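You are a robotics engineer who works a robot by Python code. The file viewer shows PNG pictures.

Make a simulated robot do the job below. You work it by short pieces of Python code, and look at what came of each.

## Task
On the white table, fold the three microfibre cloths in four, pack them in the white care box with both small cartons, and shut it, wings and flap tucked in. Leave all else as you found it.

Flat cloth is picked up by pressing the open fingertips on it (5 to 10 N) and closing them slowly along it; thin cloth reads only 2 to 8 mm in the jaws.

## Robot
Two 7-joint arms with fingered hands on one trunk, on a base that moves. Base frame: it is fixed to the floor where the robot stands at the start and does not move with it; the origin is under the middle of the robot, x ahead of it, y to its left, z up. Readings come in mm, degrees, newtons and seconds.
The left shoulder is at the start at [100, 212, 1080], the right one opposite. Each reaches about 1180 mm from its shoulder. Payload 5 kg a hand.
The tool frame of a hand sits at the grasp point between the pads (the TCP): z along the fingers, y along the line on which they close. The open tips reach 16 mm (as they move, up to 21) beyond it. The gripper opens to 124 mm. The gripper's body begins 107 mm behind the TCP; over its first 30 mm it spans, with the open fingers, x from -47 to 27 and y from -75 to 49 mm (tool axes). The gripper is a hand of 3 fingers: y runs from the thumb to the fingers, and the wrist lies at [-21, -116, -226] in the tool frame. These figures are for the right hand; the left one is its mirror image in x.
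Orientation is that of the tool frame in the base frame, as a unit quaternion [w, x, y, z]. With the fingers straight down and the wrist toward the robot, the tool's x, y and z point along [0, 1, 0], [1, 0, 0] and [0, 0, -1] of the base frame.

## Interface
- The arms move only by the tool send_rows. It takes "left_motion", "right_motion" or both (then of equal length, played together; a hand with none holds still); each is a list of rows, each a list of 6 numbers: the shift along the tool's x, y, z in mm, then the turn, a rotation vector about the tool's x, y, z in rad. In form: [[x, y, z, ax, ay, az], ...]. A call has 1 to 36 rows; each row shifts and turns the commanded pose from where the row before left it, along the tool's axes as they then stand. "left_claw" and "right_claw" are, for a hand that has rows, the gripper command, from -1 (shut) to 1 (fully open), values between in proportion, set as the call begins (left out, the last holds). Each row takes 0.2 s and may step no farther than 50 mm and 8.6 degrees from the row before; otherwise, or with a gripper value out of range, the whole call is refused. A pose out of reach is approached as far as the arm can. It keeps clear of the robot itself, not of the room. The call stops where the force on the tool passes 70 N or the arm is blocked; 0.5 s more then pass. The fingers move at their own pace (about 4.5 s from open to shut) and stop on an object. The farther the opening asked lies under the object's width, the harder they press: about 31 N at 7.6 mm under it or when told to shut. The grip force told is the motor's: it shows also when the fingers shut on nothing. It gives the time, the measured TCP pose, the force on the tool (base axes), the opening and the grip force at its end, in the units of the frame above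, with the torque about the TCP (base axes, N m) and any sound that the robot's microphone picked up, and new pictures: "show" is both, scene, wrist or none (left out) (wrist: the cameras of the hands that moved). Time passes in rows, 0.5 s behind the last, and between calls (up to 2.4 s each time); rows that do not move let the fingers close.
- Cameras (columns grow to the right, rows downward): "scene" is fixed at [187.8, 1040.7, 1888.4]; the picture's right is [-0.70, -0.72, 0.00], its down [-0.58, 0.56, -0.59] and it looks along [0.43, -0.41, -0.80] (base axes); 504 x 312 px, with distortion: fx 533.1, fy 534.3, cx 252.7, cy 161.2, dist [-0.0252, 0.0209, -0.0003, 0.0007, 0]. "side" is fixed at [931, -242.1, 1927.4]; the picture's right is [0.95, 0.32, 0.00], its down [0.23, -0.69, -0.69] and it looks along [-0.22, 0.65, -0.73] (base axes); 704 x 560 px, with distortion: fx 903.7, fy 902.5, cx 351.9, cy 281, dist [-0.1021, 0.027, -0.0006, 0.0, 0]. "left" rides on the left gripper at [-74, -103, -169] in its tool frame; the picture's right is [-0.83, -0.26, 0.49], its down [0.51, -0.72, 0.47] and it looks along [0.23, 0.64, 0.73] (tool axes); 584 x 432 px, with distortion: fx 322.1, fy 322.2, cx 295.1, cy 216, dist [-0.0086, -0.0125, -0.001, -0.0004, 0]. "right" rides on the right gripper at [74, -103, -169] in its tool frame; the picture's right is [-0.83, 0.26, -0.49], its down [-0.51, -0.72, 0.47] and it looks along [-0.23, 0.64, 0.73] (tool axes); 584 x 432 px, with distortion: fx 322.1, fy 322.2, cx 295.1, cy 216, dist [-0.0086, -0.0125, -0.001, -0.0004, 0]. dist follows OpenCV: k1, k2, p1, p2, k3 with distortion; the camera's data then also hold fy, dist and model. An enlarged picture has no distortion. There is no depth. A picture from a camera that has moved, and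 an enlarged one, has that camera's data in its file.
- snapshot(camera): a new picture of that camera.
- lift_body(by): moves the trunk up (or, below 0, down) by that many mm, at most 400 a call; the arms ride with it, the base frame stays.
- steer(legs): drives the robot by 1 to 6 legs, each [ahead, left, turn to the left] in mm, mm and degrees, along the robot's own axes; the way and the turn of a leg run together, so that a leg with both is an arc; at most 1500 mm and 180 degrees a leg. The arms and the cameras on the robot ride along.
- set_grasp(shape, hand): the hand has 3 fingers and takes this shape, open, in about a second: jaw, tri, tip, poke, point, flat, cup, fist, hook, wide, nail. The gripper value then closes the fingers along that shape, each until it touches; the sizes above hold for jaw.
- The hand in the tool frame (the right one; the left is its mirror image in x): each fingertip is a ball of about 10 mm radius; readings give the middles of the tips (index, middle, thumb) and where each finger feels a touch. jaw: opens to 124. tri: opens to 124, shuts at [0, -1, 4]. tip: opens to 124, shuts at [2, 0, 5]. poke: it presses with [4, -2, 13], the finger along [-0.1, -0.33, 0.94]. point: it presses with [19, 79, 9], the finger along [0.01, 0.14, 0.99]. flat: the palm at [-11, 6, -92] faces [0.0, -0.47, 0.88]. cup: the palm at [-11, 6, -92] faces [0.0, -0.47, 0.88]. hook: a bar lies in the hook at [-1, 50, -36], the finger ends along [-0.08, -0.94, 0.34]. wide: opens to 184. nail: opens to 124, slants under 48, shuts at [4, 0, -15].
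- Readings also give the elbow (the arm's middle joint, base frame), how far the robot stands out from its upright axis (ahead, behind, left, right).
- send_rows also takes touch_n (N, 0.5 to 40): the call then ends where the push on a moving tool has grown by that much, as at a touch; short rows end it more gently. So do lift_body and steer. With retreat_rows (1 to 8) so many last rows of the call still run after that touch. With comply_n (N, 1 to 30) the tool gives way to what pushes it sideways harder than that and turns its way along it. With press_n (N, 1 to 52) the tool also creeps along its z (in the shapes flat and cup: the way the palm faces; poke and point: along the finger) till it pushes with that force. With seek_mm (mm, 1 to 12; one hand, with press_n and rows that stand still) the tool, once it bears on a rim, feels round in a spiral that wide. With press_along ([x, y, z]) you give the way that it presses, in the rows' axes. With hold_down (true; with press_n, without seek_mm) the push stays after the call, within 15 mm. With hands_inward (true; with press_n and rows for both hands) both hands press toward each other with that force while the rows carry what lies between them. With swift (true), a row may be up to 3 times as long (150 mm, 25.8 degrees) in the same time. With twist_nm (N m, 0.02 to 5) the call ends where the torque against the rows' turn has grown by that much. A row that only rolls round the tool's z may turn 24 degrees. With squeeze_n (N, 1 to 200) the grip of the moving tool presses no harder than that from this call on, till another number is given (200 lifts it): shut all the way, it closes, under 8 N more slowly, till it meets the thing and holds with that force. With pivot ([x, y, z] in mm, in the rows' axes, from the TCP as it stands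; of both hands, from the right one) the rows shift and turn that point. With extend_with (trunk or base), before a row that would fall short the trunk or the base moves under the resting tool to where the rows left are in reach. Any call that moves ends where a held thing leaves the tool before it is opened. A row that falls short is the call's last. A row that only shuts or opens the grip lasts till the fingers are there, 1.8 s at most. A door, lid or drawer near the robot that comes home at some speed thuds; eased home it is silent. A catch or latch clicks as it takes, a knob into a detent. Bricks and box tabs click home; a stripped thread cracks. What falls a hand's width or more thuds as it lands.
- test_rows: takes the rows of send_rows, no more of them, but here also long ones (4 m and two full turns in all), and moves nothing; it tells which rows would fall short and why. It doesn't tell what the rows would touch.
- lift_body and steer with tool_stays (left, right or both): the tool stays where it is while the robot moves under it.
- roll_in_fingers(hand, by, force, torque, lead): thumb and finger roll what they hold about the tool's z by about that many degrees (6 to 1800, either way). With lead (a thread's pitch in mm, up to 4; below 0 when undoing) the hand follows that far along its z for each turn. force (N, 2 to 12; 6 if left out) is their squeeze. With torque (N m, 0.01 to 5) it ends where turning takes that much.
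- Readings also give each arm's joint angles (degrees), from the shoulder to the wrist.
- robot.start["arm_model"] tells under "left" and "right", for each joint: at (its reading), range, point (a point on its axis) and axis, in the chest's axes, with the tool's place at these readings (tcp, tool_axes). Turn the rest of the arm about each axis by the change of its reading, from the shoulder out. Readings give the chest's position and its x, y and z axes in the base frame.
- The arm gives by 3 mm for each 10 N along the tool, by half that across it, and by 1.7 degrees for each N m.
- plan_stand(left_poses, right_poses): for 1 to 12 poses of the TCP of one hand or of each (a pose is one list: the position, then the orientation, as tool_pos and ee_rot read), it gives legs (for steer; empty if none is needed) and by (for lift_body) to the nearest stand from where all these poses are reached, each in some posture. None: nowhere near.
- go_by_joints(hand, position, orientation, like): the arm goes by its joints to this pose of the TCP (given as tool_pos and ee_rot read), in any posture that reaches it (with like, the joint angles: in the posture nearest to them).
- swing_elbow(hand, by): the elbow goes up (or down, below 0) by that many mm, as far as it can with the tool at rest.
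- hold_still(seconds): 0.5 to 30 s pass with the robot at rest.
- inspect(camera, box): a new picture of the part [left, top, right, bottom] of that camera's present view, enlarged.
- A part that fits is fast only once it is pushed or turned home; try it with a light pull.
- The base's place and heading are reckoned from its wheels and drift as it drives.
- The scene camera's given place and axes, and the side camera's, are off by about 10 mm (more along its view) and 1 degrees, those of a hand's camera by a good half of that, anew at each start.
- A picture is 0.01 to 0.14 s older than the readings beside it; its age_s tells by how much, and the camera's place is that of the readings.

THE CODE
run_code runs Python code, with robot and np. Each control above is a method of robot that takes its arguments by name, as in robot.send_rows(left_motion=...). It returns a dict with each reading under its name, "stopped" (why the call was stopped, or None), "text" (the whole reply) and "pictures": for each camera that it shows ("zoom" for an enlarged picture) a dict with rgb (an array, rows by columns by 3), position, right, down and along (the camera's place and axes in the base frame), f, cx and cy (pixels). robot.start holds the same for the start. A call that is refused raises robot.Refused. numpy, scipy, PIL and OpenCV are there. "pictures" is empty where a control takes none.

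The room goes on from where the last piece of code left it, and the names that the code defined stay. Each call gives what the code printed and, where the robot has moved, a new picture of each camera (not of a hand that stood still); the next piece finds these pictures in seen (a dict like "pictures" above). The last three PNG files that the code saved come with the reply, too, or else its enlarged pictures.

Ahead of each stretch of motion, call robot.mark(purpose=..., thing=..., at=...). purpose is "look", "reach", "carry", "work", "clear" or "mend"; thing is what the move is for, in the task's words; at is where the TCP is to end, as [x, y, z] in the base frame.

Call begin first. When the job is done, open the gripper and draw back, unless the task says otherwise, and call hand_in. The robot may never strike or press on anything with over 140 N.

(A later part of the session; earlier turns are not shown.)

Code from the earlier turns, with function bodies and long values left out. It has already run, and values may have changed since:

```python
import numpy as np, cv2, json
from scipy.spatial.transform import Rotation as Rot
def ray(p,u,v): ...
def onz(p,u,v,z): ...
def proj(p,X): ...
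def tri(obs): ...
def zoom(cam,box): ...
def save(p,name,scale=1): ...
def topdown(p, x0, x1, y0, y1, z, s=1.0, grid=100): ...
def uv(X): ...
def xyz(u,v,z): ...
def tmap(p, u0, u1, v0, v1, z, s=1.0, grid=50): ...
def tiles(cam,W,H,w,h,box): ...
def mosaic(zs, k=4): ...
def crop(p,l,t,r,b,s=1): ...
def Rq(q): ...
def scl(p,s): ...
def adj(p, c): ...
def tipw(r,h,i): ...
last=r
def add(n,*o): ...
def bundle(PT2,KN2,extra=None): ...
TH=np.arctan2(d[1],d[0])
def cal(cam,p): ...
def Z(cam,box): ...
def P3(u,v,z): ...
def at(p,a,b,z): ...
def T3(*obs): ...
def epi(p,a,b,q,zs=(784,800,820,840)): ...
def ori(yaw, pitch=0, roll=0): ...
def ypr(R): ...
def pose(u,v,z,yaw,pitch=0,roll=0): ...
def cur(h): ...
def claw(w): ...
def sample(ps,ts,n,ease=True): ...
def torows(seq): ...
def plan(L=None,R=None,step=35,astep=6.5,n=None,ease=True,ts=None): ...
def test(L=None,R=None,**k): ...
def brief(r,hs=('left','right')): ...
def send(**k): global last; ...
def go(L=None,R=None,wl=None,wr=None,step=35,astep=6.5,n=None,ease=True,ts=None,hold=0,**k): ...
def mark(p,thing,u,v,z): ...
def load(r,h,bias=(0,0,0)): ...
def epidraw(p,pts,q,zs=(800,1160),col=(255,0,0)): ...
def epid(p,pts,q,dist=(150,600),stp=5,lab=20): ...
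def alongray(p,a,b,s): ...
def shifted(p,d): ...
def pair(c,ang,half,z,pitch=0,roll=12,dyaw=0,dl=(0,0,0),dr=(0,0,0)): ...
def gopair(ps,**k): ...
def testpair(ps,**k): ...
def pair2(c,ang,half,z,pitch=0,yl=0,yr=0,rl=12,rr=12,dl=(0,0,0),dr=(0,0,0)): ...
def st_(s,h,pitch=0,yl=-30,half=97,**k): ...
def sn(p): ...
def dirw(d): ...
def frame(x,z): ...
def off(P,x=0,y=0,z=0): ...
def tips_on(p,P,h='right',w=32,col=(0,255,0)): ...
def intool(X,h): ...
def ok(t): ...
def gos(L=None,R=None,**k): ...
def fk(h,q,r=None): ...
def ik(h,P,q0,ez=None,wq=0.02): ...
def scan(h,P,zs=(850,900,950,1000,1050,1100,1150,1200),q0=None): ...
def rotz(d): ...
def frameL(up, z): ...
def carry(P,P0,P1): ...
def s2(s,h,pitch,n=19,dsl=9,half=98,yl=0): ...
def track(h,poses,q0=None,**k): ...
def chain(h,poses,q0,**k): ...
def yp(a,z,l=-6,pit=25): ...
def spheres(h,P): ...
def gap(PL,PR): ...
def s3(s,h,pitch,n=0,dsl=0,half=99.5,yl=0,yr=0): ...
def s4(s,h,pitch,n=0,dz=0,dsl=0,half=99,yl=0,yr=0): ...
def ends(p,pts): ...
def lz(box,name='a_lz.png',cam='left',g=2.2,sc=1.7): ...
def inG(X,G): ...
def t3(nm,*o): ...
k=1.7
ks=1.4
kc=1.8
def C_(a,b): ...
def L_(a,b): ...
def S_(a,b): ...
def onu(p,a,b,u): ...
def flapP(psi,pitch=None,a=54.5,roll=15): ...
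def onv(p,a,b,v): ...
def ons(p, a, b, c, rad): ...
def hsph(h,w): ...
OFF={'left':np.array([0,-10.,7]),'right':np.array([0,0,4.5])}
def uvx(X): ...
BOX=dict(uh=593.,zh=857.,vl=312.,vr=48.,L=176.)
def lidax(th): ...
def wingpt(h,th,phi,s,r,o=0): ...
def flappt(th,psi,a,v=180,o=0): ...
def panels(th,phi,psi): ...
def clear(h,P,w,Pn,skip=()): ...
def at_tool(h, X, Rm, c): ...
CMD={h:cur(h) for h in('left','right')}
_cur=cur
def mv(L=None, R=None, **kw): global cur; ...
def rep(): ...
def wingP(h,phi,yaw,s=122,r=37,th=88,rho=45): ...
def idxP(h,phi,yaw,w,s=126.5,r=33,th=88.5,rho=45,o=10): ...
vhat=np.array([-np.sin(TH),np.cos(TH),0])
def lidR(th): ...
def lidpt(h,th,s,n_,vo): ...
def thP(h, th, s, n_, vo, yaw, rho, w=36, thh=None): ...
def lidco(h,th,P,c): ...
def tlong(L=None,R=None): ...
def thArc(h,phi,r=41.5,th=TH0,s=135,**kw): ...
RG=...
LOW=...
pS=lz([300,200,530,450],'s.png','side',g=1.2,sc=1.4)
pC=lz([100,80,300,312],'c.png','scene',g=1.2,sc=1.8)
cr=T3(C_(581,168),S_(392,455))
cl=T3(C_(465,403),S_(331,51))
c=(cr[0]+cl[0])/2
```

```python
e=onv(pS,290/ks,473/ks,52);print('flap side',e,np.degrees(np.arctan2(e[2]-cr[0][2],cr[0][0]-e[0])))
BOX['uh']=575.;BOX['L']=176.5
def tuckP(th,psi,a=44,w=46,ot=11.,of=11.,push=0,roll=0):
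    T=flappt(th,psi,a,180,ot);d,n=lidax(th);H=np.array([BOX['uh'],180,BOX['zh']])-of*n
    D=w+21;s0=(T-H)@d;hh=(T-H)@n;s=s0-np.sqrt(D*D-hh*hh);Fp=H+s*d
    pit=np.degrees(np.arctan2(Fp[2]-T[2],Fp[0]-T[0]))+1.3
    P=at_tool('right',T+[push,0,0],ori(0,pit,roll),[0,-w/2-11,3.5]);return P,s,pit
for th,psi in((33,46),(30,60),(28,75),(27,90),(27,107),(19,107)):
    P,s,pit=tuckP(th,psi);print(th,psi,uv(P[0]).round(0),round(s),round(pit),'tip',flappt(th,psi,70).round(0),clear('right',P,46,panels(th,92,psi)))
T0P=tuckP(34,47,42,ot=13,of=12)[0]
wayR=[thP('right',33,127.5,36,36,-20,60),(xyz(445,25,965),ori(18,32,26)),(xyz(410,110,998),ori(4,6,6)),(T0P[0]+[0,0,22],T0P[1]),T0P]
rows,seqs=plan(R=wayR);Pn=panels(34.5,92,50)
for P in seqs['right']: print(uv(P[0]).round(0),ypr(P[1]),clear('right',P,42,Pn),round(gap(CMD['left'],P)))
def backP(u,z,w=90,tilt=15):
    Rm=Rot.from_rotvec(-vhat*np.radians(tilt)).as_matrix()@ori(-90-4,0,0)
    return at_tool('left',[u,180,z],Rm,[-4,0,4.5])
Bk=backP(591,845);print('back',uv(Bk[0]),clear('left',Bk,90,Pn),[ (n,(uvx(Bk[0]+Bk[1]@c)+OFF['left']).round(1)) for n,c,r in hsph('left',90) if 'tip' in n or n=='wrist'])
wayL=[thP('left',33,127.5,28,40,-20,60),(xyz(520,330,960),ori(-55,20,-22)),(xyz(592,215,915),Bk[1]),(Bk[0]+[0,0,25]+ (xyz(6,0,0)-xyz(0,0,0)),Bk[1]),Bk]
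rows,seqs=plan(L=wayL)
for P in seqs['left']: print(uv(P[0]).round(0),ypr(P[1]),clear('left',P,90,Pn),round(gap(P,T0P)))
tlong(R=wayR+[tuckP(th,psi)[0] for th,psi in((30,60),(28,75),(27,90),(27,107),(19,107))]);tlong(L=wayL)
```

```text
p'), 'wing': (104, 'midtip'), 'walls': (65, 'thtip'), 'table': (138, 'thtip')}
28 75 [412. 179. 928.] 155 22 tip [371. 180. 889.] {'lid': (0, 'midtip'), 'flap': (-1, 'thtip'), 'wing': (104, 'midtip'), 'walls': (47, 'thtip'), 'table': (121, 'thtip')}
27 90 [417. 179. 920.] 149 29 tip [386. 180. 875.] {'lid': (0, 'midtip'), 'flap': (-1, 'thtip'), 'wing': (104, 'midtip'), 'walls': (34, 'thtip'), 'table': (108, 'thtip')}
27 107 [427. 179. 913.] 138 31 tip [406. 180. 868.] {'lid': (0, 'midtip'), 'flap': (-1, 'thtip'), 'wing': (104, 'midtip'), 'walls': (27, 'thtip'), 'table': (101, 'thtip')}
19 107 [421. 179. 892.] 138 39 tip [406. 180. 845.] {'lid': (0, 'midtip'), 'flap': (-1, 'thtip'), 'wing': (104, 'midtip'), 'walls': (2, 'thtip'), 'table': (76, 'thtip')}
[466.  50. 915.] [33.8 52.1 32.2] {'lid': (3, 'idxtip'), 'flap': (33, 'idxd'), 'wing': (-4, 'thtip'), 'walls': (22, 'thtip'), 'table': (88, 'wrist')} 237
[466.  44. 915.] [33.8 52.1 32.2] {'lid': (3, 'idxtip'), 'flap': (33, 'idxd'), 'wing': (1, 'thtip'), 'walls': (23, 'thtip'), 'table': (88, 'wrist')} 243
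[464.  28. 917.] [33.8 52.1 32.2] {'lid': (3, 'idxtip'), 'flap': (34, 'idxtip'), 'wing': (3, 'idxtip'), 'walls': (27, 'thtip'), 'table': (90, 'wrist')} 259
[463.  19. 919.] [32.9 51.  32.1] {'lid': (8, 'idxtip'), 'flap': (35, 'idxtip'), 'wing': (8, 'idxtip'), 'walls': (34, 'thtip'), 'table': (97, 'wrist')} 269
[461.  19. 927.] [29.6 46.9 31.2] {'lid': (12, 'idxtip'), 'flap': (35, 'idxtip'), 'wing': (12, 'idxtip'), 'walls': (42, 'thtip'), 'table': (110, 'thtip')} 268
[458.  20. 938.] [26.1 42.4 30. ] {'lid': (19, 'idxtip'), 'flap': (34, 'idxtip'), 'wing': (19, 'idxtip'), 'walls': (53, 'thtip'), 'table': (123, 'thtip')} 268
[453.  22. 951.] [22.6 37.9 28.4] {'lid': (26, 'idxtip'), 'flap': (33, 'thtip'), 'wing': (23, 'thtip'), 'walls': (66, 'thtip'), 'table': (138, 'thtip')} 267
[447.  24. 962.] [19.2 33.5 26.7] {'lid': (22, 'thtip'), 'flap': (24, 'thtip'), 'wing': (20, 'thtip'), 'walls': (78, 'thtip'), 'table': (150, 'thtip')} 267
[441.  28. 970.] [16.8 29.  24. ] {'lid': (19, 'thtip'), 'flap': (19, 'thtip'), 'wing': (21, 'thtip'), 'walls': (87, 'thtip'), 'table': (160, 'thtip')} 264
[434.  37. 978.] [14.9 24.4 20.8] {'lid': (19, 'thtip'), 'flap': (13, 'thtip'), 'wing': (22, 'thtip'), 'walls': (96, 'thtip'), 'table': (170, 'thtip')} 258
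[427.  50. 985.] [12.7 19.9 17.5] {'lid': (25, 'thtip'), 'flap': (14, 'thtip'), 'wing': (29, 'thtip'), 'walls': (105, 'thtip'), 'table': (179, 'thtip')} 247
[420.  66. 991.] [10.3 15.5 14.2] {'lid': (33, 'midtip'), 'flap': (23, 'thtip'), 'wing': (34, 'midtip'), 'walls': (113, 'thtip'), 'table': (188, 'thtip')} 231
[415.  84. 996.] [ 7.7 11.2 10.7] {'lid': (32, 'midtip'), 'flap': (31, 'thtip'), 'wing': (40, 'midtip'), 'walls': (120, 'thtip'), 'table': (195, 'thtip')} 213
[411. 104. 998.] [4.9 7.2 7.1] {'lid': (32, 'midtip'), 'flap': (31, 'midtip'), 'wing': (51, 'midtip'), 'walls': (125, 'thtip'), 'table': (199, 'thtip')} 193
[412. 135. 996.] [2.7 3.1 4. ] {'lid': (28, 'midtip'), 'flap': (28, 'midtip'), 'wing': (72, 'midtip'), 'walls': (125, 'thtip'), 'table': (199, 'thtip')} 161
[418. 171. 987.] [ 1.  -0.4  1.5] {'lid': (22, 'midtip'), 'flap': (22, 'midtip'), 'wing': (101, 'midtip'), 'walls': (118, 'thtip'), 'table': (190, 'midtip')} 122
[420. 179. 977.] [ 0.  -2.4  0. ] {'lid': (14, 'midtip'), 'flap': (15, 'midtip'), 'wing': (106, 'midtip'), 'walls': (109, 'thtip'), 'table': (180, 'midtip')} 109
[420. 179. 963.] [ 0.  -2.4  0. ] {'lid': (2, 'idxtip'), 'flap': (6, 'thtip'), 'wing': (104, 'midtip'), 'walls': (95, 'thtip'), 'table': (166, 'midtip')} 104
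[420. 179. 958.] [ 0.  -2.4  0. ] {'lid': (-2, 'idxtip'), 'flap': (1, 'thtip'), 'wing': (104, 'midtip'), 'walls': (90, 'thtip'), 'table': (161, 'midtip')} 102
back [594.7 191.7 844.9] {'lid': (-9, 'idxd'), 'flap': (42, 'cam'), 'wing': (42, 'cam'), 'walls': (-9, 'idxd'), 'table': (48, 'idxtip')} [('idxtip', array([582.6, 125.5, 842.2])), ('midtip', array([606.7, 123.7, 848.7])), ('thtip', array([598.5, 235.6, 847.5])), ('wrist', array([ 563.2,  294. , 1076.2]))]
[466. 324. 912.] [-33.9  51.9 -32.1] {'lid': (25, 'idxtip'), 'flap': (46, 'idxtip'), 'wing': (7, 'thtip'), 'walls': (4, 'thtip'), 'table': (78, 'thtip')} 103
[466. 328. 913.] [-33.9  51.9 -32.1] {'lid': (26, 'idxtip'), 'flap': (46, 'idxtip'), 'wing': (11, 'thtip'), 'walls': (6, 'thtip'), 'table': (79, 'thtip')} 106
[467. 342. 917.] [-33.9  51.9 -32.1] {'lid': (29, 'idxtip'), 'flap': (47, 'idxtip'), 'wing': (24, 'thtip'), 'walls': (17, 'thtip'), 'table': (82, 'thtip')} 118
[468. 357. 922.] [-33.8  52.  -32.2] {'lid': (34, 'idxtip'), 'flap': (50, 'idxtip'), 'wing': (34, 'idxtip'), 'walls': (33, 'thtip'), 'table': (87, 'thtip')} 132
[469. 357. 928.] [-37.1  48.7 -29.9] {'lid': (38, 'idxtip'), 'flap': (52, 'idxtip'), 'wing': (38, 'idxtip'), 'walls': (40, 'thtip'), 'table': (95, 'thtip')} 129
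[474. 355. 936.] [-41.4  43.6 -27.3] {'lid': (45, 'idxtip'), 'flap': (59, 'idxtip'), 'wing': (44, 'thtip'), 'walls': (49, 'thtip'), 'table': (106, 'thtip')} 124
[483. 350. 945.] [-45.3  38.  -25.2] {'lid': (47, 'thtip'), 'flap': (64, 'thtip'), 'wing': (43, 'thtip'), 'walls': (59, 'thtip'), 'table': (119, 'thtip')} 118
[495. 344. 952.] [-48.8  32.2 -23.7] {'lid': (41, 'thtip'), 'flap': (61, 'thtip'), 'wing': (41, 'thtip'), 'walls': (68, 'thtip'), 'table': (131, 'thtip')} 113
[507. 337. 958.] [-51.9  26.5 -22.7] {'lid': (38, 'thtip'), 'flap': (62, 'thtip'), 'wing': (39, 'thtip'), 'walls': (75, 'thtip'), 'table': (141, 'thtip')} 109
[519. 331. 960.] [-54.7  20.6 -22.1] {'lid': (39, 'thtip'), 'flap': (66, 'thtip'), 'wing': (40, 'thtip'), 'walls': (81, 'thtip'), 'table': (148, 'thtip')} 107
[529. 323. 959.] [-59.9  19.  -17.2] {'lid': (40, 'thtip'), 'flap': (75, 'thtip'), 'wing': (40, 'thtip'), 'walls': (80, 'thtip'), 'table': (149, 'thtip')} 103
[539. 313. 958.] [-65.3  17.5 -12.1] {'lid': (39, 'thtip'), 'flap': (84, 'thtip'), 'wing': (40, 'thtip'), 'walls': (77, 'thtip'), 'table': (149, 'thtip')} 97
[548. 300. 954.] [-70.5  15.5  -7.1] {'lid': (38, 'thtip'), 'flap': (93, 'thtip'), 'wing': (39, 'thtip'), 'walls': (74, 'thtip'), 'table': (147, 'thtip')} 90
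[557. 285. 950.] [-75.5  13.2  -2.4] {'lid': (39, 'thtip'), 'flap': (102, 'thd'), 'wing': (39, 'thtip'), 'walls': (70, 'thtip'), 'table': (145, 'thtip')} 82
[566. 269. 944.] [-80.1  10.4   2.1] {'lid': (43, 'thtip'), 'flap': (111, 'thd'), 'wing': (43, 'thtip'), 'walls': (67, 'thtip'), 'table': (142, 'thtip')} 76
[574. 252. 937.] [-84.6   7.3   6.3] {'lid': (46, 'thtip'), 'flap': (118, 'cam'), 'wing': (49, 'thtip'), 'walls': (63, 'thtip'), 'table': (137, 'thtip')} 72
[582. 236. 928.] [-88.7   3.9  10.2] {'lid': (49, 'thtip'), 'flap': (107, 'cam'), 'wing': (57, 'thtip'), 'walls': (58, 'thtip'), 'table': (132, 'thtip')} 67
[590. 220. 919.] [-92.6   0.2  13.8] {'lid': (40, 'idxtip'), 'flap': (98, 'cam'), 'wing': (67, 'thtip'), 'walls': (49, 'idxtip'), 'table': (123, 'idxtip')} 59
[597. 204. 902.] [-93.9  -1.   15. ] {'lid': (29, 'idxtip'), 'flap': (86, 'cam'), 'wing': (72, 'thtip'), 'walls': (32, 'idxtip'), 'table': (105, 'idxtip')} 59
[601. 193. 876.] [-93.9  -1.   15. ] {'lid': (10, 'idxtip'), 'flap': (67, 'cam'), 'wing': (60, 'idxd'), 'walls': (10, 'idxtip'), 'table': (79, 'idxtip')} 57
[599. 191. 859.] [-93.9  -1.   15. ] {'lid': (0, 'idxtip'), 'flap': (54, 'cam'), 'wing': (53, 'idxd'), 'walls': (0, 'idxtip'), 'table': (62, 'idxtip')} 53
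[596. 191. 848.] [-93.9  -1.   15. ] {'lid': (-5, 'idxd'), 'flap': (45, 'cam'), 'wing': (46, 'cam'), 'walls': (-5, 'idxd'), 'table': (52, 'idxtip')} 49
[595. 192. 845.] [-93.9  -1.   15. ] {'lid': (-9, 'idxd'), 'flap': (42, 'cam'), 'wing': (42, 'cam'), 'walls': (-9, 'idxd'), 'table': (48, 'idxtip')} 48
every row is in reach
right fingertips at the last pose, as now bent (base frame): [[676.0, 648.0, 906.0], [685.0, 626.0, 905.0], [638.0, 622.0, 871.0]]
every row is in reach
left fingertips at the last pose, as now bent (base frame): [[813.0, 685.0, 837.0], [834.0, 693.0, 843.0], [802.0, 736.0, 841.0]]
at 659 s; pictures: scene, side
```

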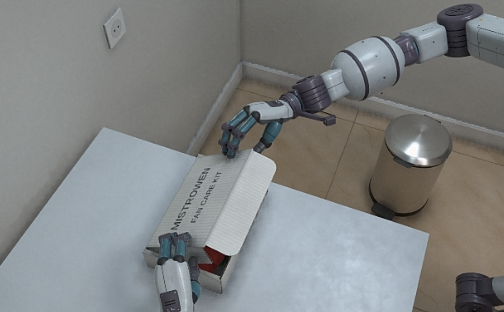

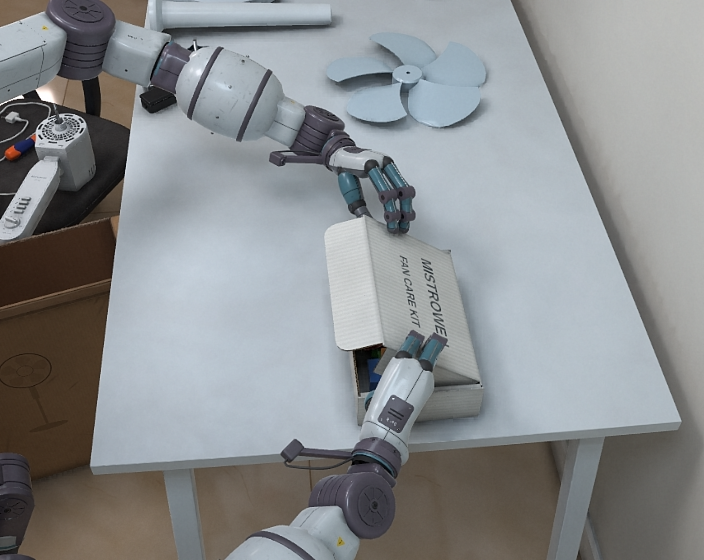

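```python
W=42
T0P,s_,p_=tuckP(34,47,42,w=W,ot=13,of=11);print(s_,p_)
wayR=[thP('right',33,127.5,36,36,-20,60),(xyz(445,25,967),ori(18,32,26)),(xyz(410,110,998),ori(4,6,6)),(T0P[0]+[0,0,22],T0P[1]),T0P]
Lh=(CMD['left'][0]+5*vhat,CMD['left'][1])
mark('reach','care box flap',*uv(T0P[0]))
mv(R=wayR,L=[Lh],wr=W,step=28)
rep()
pS=lz([290,180,530,450],'s.png','side',g=1.2,sc=1.4)
pL=lz([280,130,584,432],'l.png','left',g=1.5,sc=1.7)
pC=lz([100,80,300,312],'c.png','scene',g=1.2,sc=1.8)
```

```text
160.894484176886 -1.2709393849273753
20 rows: every row is in reach
left fingertips at the last pose, as now bent (base frame): [[651.0, 772.0, 932.0], [664.0, 790.0, 924.0], [624.0, 784.0, 889.0]]
right fingertips at the last pose, as now bent (base frame): [[676.0, 648.0, 953.0], [685.0, 626.0, 953.0], [628.0, 617.0, 956.0]]
t 663.2 stopped None
left uvz [465.7 328.6 911.3] ypr [-33.7  51.9 -32.2] F [0.2, -1.2, -0.7] w 33.9 g 0.1 elb [ -35.  643. 1103.] q [103, 49, -98, 75, 21, 49, 75]
right uvz [419.6 180.2 959.4] ypr [-0.1 -1.   0.2] F [0.8, 0.4, 1.6] w 42.3 g 0.0 elb [ 238. -258. 1053.] q [98, 26, -66, 106, 38, -102, 75]
  > right_touch: [-, [-22.1, 28.0, 16.3], [5.4, -37.6, 15.9]]
  > left joints allow a turn about the tool's z of: [360.0, -240.0]
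  > right joints allow a turn about the tool's z of: [100.0, -240.0]
left F uvz [-0.3 -1.2 -0.7] T [-0.07, -0.07, 0.13] dev [ 0.4  0.7 -0.6] tips [[-7.4, 26.5, 4.7], [15.4, 28.1, 4.8], [0.0, -28.6, 3.6]] touch None
right F uvz [0.9 0.  1.6] T [0.07, 0.0, 0.1] dev [1.7 1.2 0.7] tips [[9.4, 29.9, 5.3], [-16.2, 30.9, 5.3], [0.6, -32.2, 4.2]] touch [None, [-22.1, 28.0, 16.3], [5.4, -37.6, 15.9]]
at 663 s; pictures: scene, right, left, side, s.png, l.png, c.png
```

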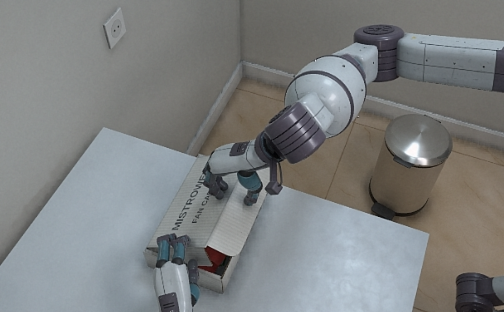

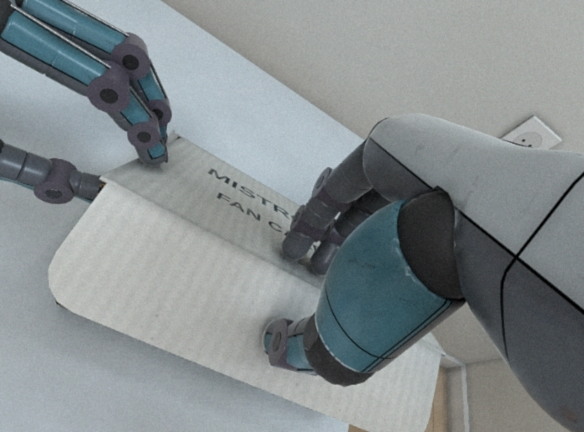

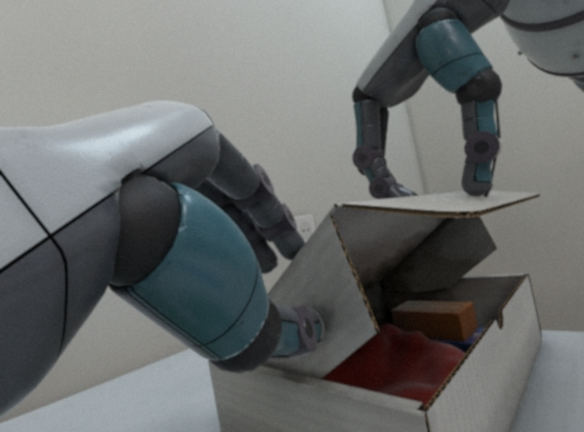

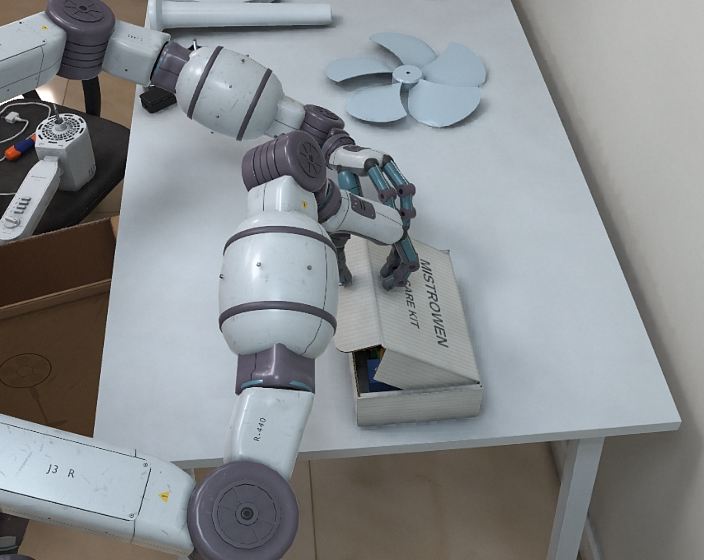

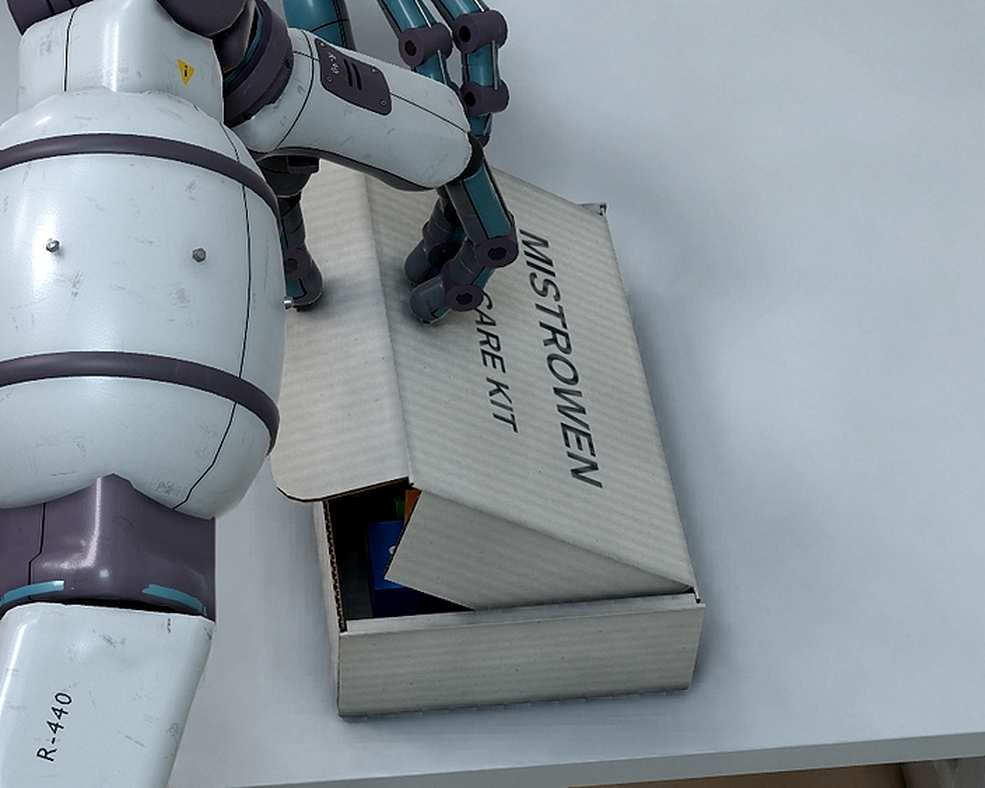

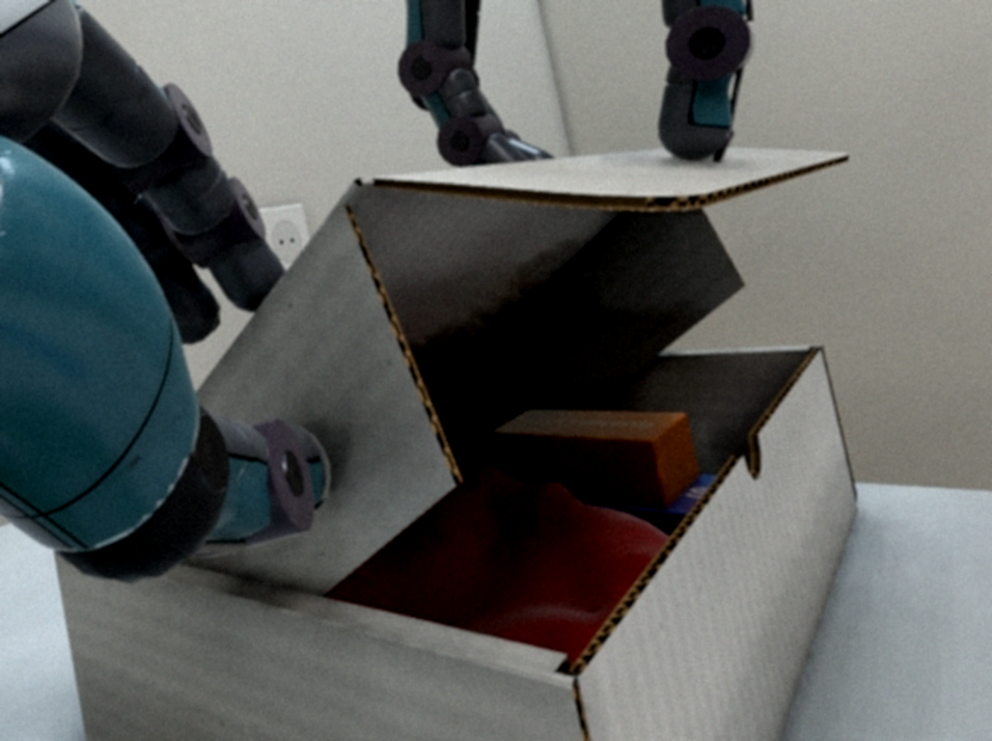

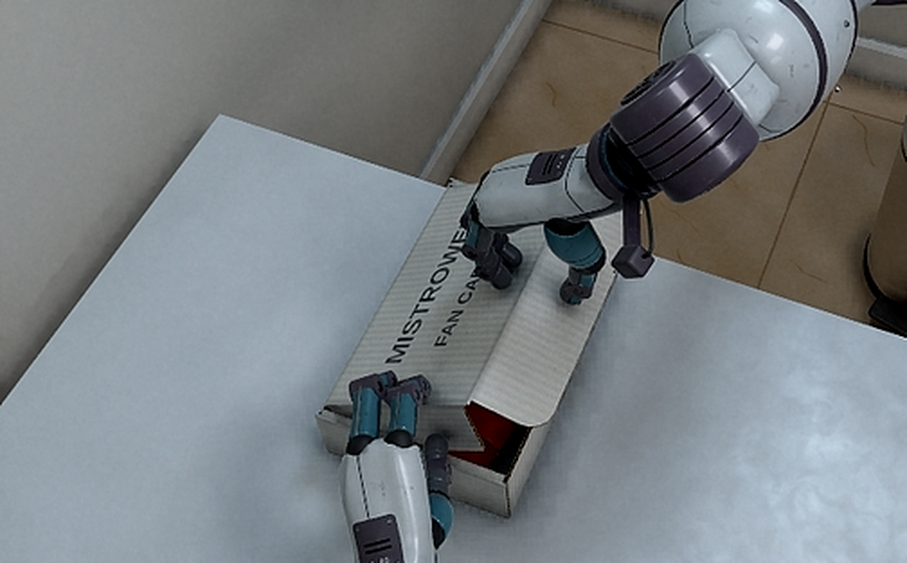

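```python
print('rear outer',at(pS,706/ks,604/ks,857),at(pS,606/ks,205/ks,857),'front',at(pS,340/ks,634/ks,857.5),at(pC,506/kc,481/kc,857.5))
def backP(u,z,w=90,tilt=12):
    Rm=Rot.from_rotvec(-vhat*np.radians(tilt)).as_matrix()@ori(-90+4.5,0,0)
    return at_tool('left',[u,181,z],Rm,[-4,0,4.5])
Bk=backP(593,847);print([(n,(uvx(Bk[0]+Bk[1]@c)+OFF['left']).round(1)) for n,c,r in hsph('left',90) if 'tip' in n or n=='wrist'])
uhat=np.array([np.cos(TH),np.sin(TH),0])
wayL=[thP('left',33,127.5,28,40,-20,60),(xyz(520,330,960),ori(-55,20,-22)),(xyz(594,215,915),Bk[1]),(Bk[0]+[0,0,25]+8*uhat,Bk[1]),(Bk[0]+3*uhat,Bk[1])]
mark('reach','care box back wall',*uv(Bk[0]))
mv(L=wayL,wl=90,step=28)
rep()
pS=lz([290,180,530,450],'s.png','side',g=1.2,sc=1.4)
pL=lz([100,130,500,432],'l.png','left',g=1.2,sc=1.7)
pC=lz([100,80,300,312],'c.png','scene',g=1.2,sc=1.8)
```

```text
rear outer [578.6  38.6 857. ] [574.7 322.3 857. ] front [394.4  35.9 857.5] [392.6 318.5 857.5]
[('idxtip', array([592.4, 125.8, 846.4])), ('midtip', array([616.8, 127.7, 851.6])), ('thtip', array([592.5, 237.1, 847.4])), ('wrist', array([ 560.6,  298.6, 1075.8]))]
22 rows: every row is in reach
left fingertips at the last pose, as now bent (base frame): [[821.0, 689.0, 840.0], [842.0, 698.0, 845.0], [802.0, 741.0, 842.0]]
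t 668.1 stopped None
left uvz [600.2 194.4 845.8] ypr [-85.6   0.9  11.9] F [-0.3, 0.0, -0.1] w 92.5 g 0.0 elb [ 160.  419. 1211.] q [123, 13, -122, 49, -26, 50, 89]
  > right_touch: [-, [-21.6, 28.0, 16.3], -]
  > left joints allow a turn about the tool's z of: [20.0, -50.0]
left F uvz [-0.3  0.1 -0.1] T [-0.01, -0.04, 0.06] dev [ 0.2  1.1 -0.9] tips [[-9.0, 54.5, 5.2], [15.0, 54.6, 5.0], [-0.1, -55.6, 4.6]] touch None
right F uvz [ 0.8 -0.4  0.6] T [0.07, -0.11, 0.05] dev [1.9 0.7 0.4] tips [[9.4, 29.9, 5.3], [-14.5, 31.6, 5.1], [0.6, -32.2, 4.2]] touch [None, [-21.6, 28.0, 16.3], None]
at 668 s; pictures: scene, left, side, s.png, l.png, c.png
```

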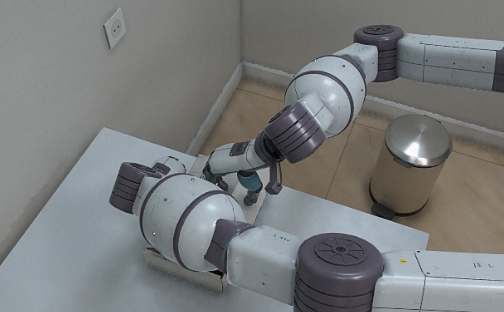

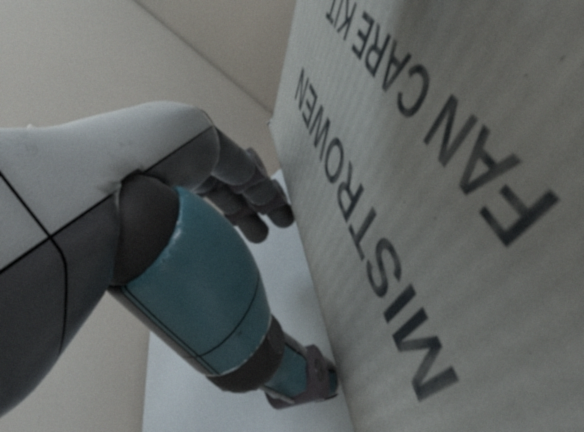

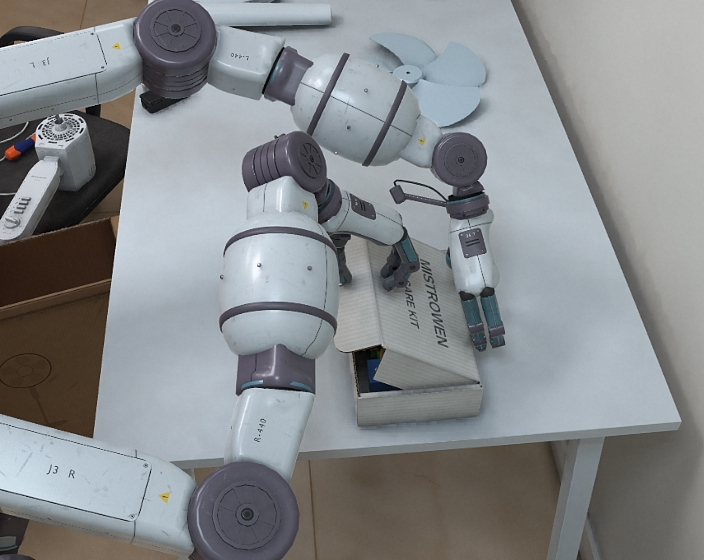

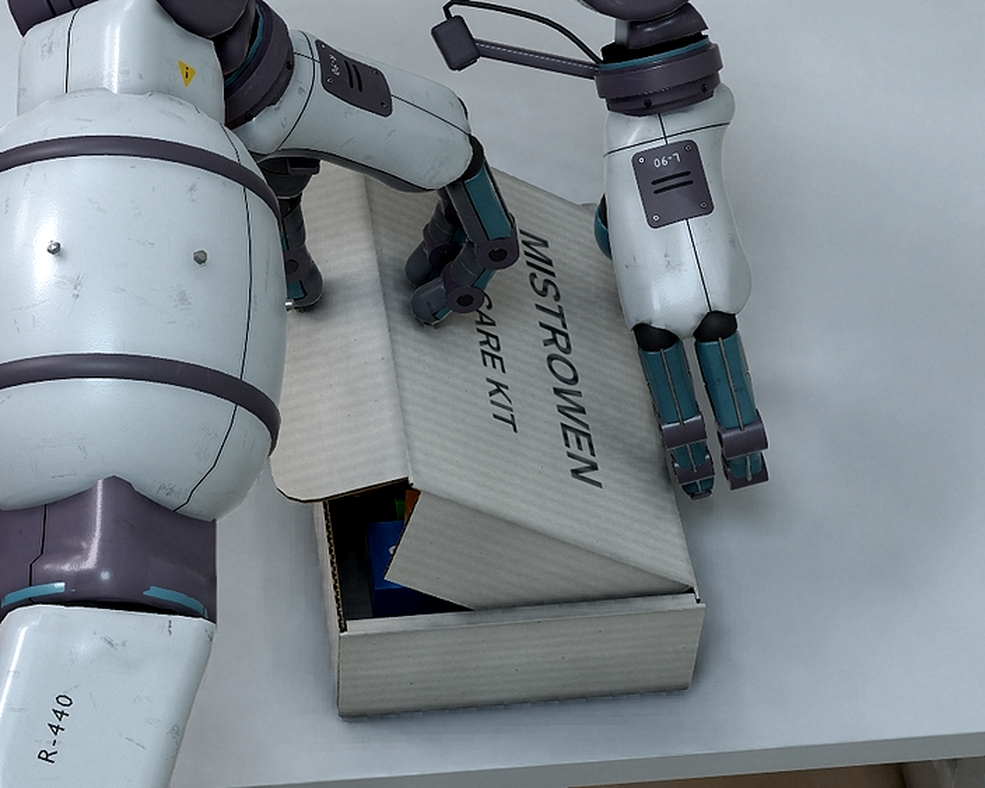

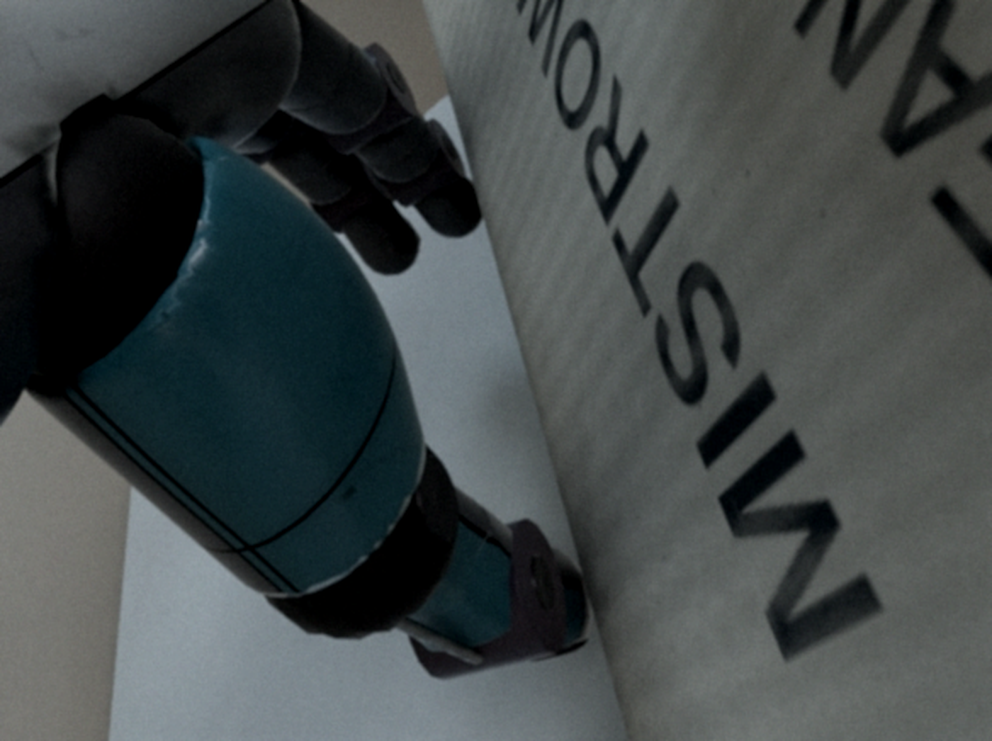

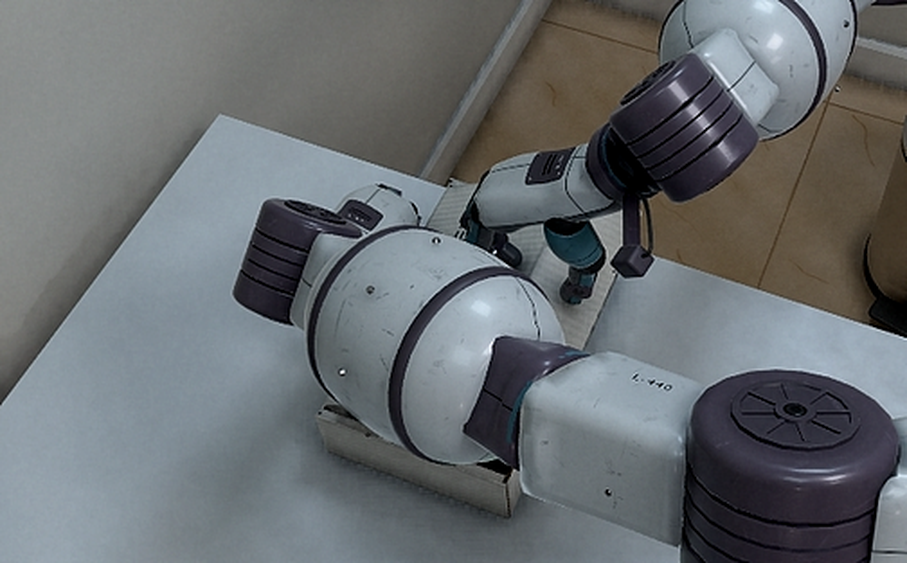

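```python
BOX['uh']=574.3
seq=[(31.5,60,42,0),(29,75,42.5,2),(28,90,44,9),(28,103,45,14)]
TK=[tuckP(th,psi,a,w=W,push=pu)[0] for th,psi,a,pu in seq]
mark('work','care box flap',*uv(TK[-1][0]))
mv(R=TK,step=8,astep=3.5)
rep()
pS=lz([315,300,435,435],'s.png','side',g=1.3,sc=1.4)
pR=lz([0,150,400,432],'r.png','right',g=1.2,sc=1.7)
pC=lz([170,150,290,312],'c.png','scene',g=1.3,sc=1.8)
```

```text
16 rows: every row is in reach
right fingertips at the last pose, as now bent (base frame): [[690.0, 654.0, 934.0], [700.0, 632.0, 934.0], [648.0, 626.0, 896.0]]
t 671.8 stopped None
right uvz [432.2 180.6 920.7] ypr [-0.3 38.7  0.2] F [-6.7, -2.5, 3.2] w 40.9 g 0.2 elb [ 220. -283. 1020.] q [94, 29, -86, 116, -9, -97, 90]
  > left_touch: [[-16.5, 54.8, -6.2], -, [-8.6, -55.7, -8.3]]
  > right_touch: [-, -, [-0.1, -27.0, 9.9]]
  > right joints allow a turn about the tool's z of: [70.0, -110.0]
left F uvz [4.8 0.8 0.8] T [-0.06, -0.04, 0.15] dev [ 1.   1.5 -0. ] tips [[-8.3, 52.0, 5.5], [15.2, 53.9, 5.1], [1.3, -52.8, 3.9]] touch [[-16.5, 54.8, -6.2], None, [-8.6, -55.7, -8.3]]
right F uvz [-7.1  0.4  3.2] T [0.0, 0.11, 0.06] dev [-1.7  1.6  1.7] tips [[9.4, 29.9, 5.3], [-15.6, 30.2, 4.1], [0.6, -32.2, 4.2]] touch [None, None, [-0.1, -27.0, 9.9]]
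at 672 s; pictures: scene, right, side, s.png, r.png, c.png
```

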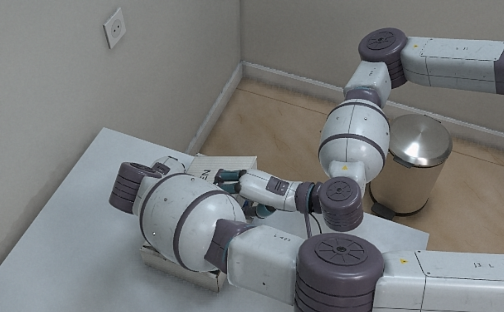

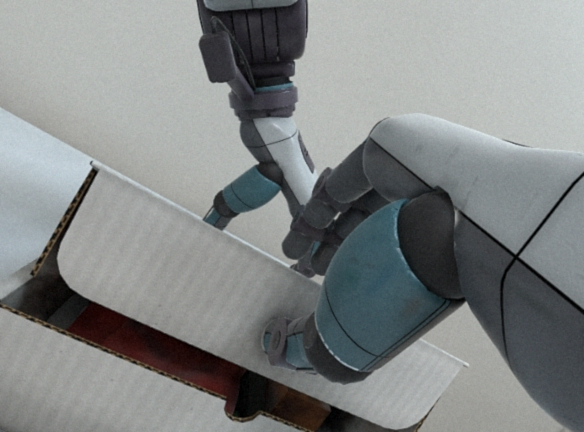

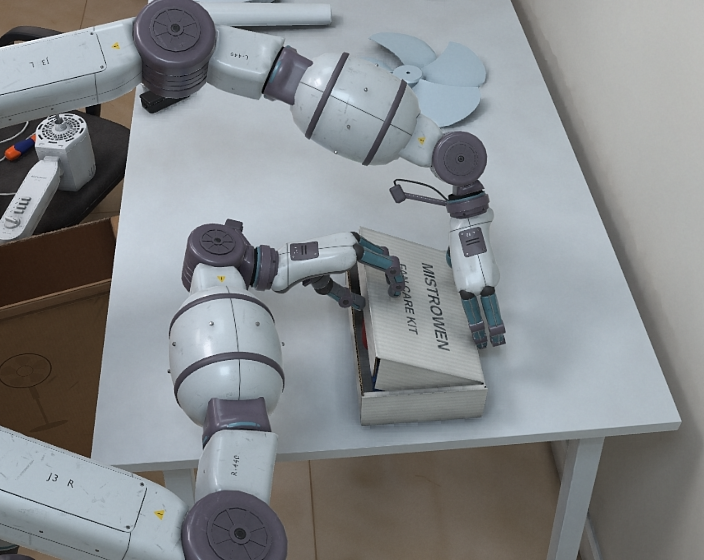

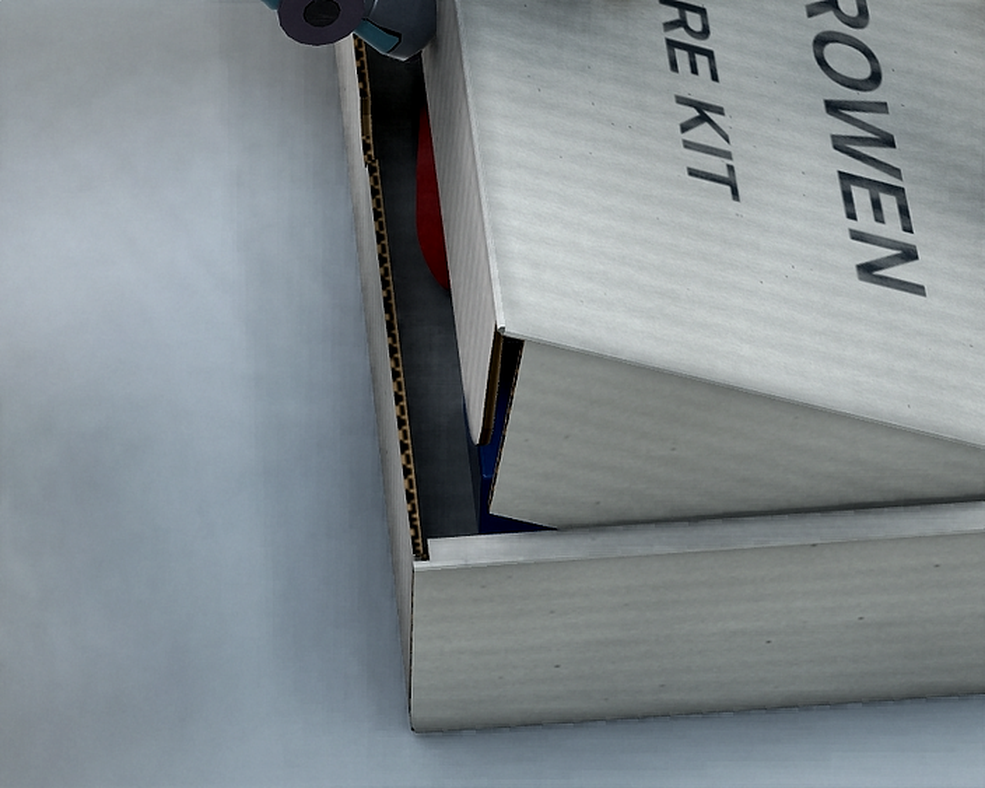

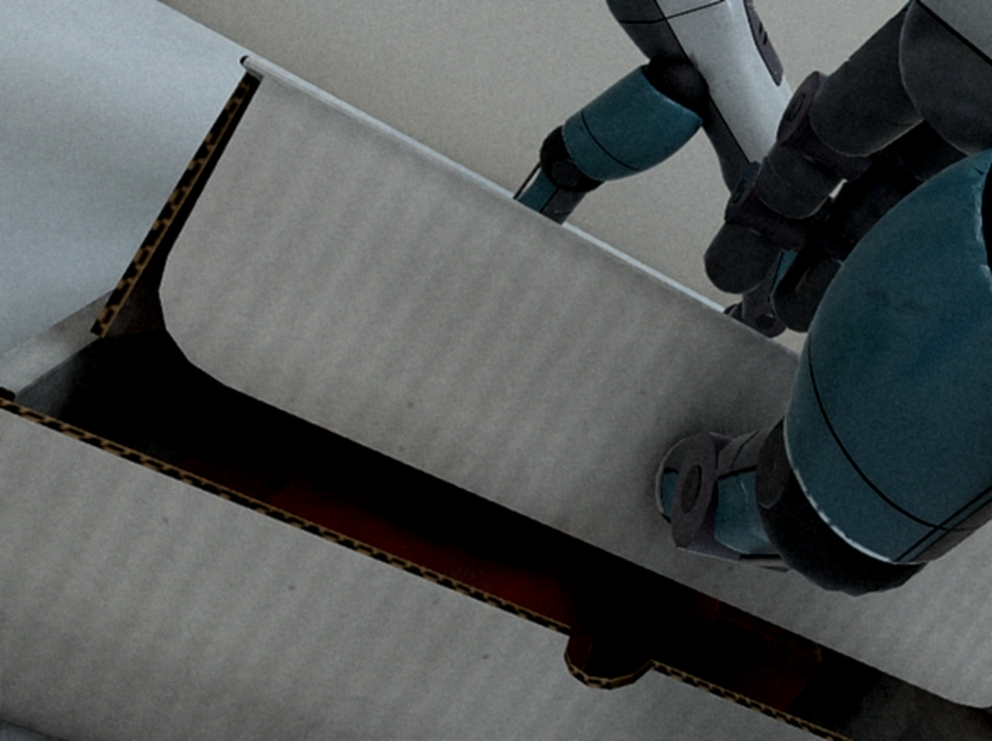

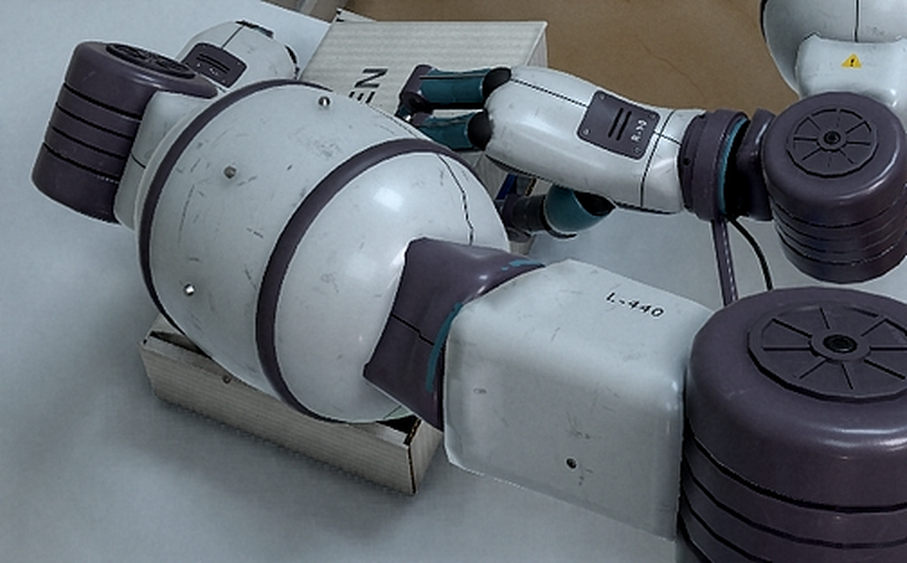

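```python
fo=at(pS,414/ks,562/ks,857.5);fi=at(pS,427/ks,556/ks,857.5);print('front outer',fo,'inner',fi)
c=T3(C_(547,21),S_(500,329));print('crease',c)
e=onv(pS,478/ks,442/ks,54);print('flap low corner',e)
print('tip edge',ons(pS,447/ks,270/ks,c[0][[0,2]],70))
print('right cam tip',ons(pR,450/k,487/k,c[0][[0,2]]-[0,3],70),'rim',at(pR,400/k,560/k,854.5))
BOX['uh']=574.3+fo[0]-394.8
th=np.degrees(np.arctan2(c[0][2]-857,BOX['uh']-c[0][0]));print(BOX,th)
PR=_cur('right')
for t in last['right_fingertips']: print(lidco('right',th,PR,t),(uvx(PR[0]+PR[1]@np.array(t))+OFF['right']).round(1))
```

```text
front outer [399.9  37.8 857.5] inner [403.3  39.4 857.5]
crease (array([420.8,  47.9, 935.4]), [0.2, 0.2])
flap low corner [417.   54.  883.2]
tip edge [array([ 403.2,   12.5, 1003.1]), array([416.6, 122.9, 865.5])]
right cam tip [array([354.3, 240.3, 910.3]), array([417.2, 231.9, 862.4])] rim [399.8 235.3 854.5]
{'uh': np.float64(579.426356907496), 'zh': 857.0, 'vl': 312.5, 'vr': 49.0, 'L': 176.5} 26.281987166161404
[ 144.9  -19.1 -141.9] [457.9 190.9 938.3]
[ 145.9  -19.8 -116.9] [457.3 165.9 939.3]
[ 172.2   36.8 -133.4] [408.7 182.4 900.3]
at 672 s; pictures: none, as the robot has not moved
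```

```python
TK=[tuckP(th_,psi,a,w=W,push=pu,of=12)[0] for th_,psi,a,pu in((24,110,35.5,1.7),(21,106,36,1.5),(17.5,100.5,36,1.0))]
for P in TK: print(uv(P[0]).round(1),ypr(P[1]),lidco('right',17.5,P,[9,31,5]))
mark('work','care box flap',*uv(TK[-1][0]))
mv(R=TK,step=5,astep=3)
rep()
pS=lz([315,300,435,435],'s.png','side',g=1.3,sc=1.4)
pR=lz([0,150,500,432],'r.png','right',g=1.2,sc=1.7)
```

```text
[433.9 179.  909.5] [ 0.  28.5  0. ] [ 131.3  -27.7 -140. ]
[428.2 179.  902.4] [ 0.  32.3  0. ] [ 135.9  -20.8 -140. ]
[421.8 179.  894.1] [ 0.  35.4  0. ] [ 140.6  -12.3 -140. ]
10 rows: every row is in reach
right fingertips at the last pose, as now bent (base frame): [[679.0, 650.0, 907.0], [689.0, 628.0, 907.0], [636.0, 621.0, 872.0]]
t 674.3 stopped None
right uvz [421.7 180.2 894.9] ypr [-0.1 35.   0.3] F [-1.8, -1.2, 2.3] w 43.2 g 0.0 elb [ 214. -285. 1008.] q [93, 29, -85, 116, -7, -97, 90]
  > left_touch: [[-17.5, 54.5, -6.7], -, [-8.6, -56.1, -8.2]]
  > right_touch: [[9.2, 24.5, 10.1], [-18.7, 25.7, 13.1], [-0.4, -26.2, 10.2]]
  > right joints allow a turn about the tool's z of: [30.0, -110.0]
left F uvz [3.4 1.  0.8] T [-0.11, -0.07, 0.11] dev [ 1.   1.2 -0.1] tips [[-8.3, 52.0, 5.5], [15.2, 53.9, 5.1], [1.3, -52.8, 3.9]] touch [[-17.5, 54.5, -6.7], None, [-8.6, -56.1, -8.2]]
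right F uvz [-2.1 -0.4  2.3] T [-0.02, 0.0, 0.07] dev [-0.2  1.2  0.8] tips [[8.2, 31.1, 4.8], [-15.5, 31.6, 5.0], [0.6, -32.2, 4.2]] touch [[9.2, 24.5, 10.1], [-18.7, 25.7, 13.1], [-0.4, -26.2, 10.2]]
at 674 s; pictures: scene, right, side, s.png, r.png
```

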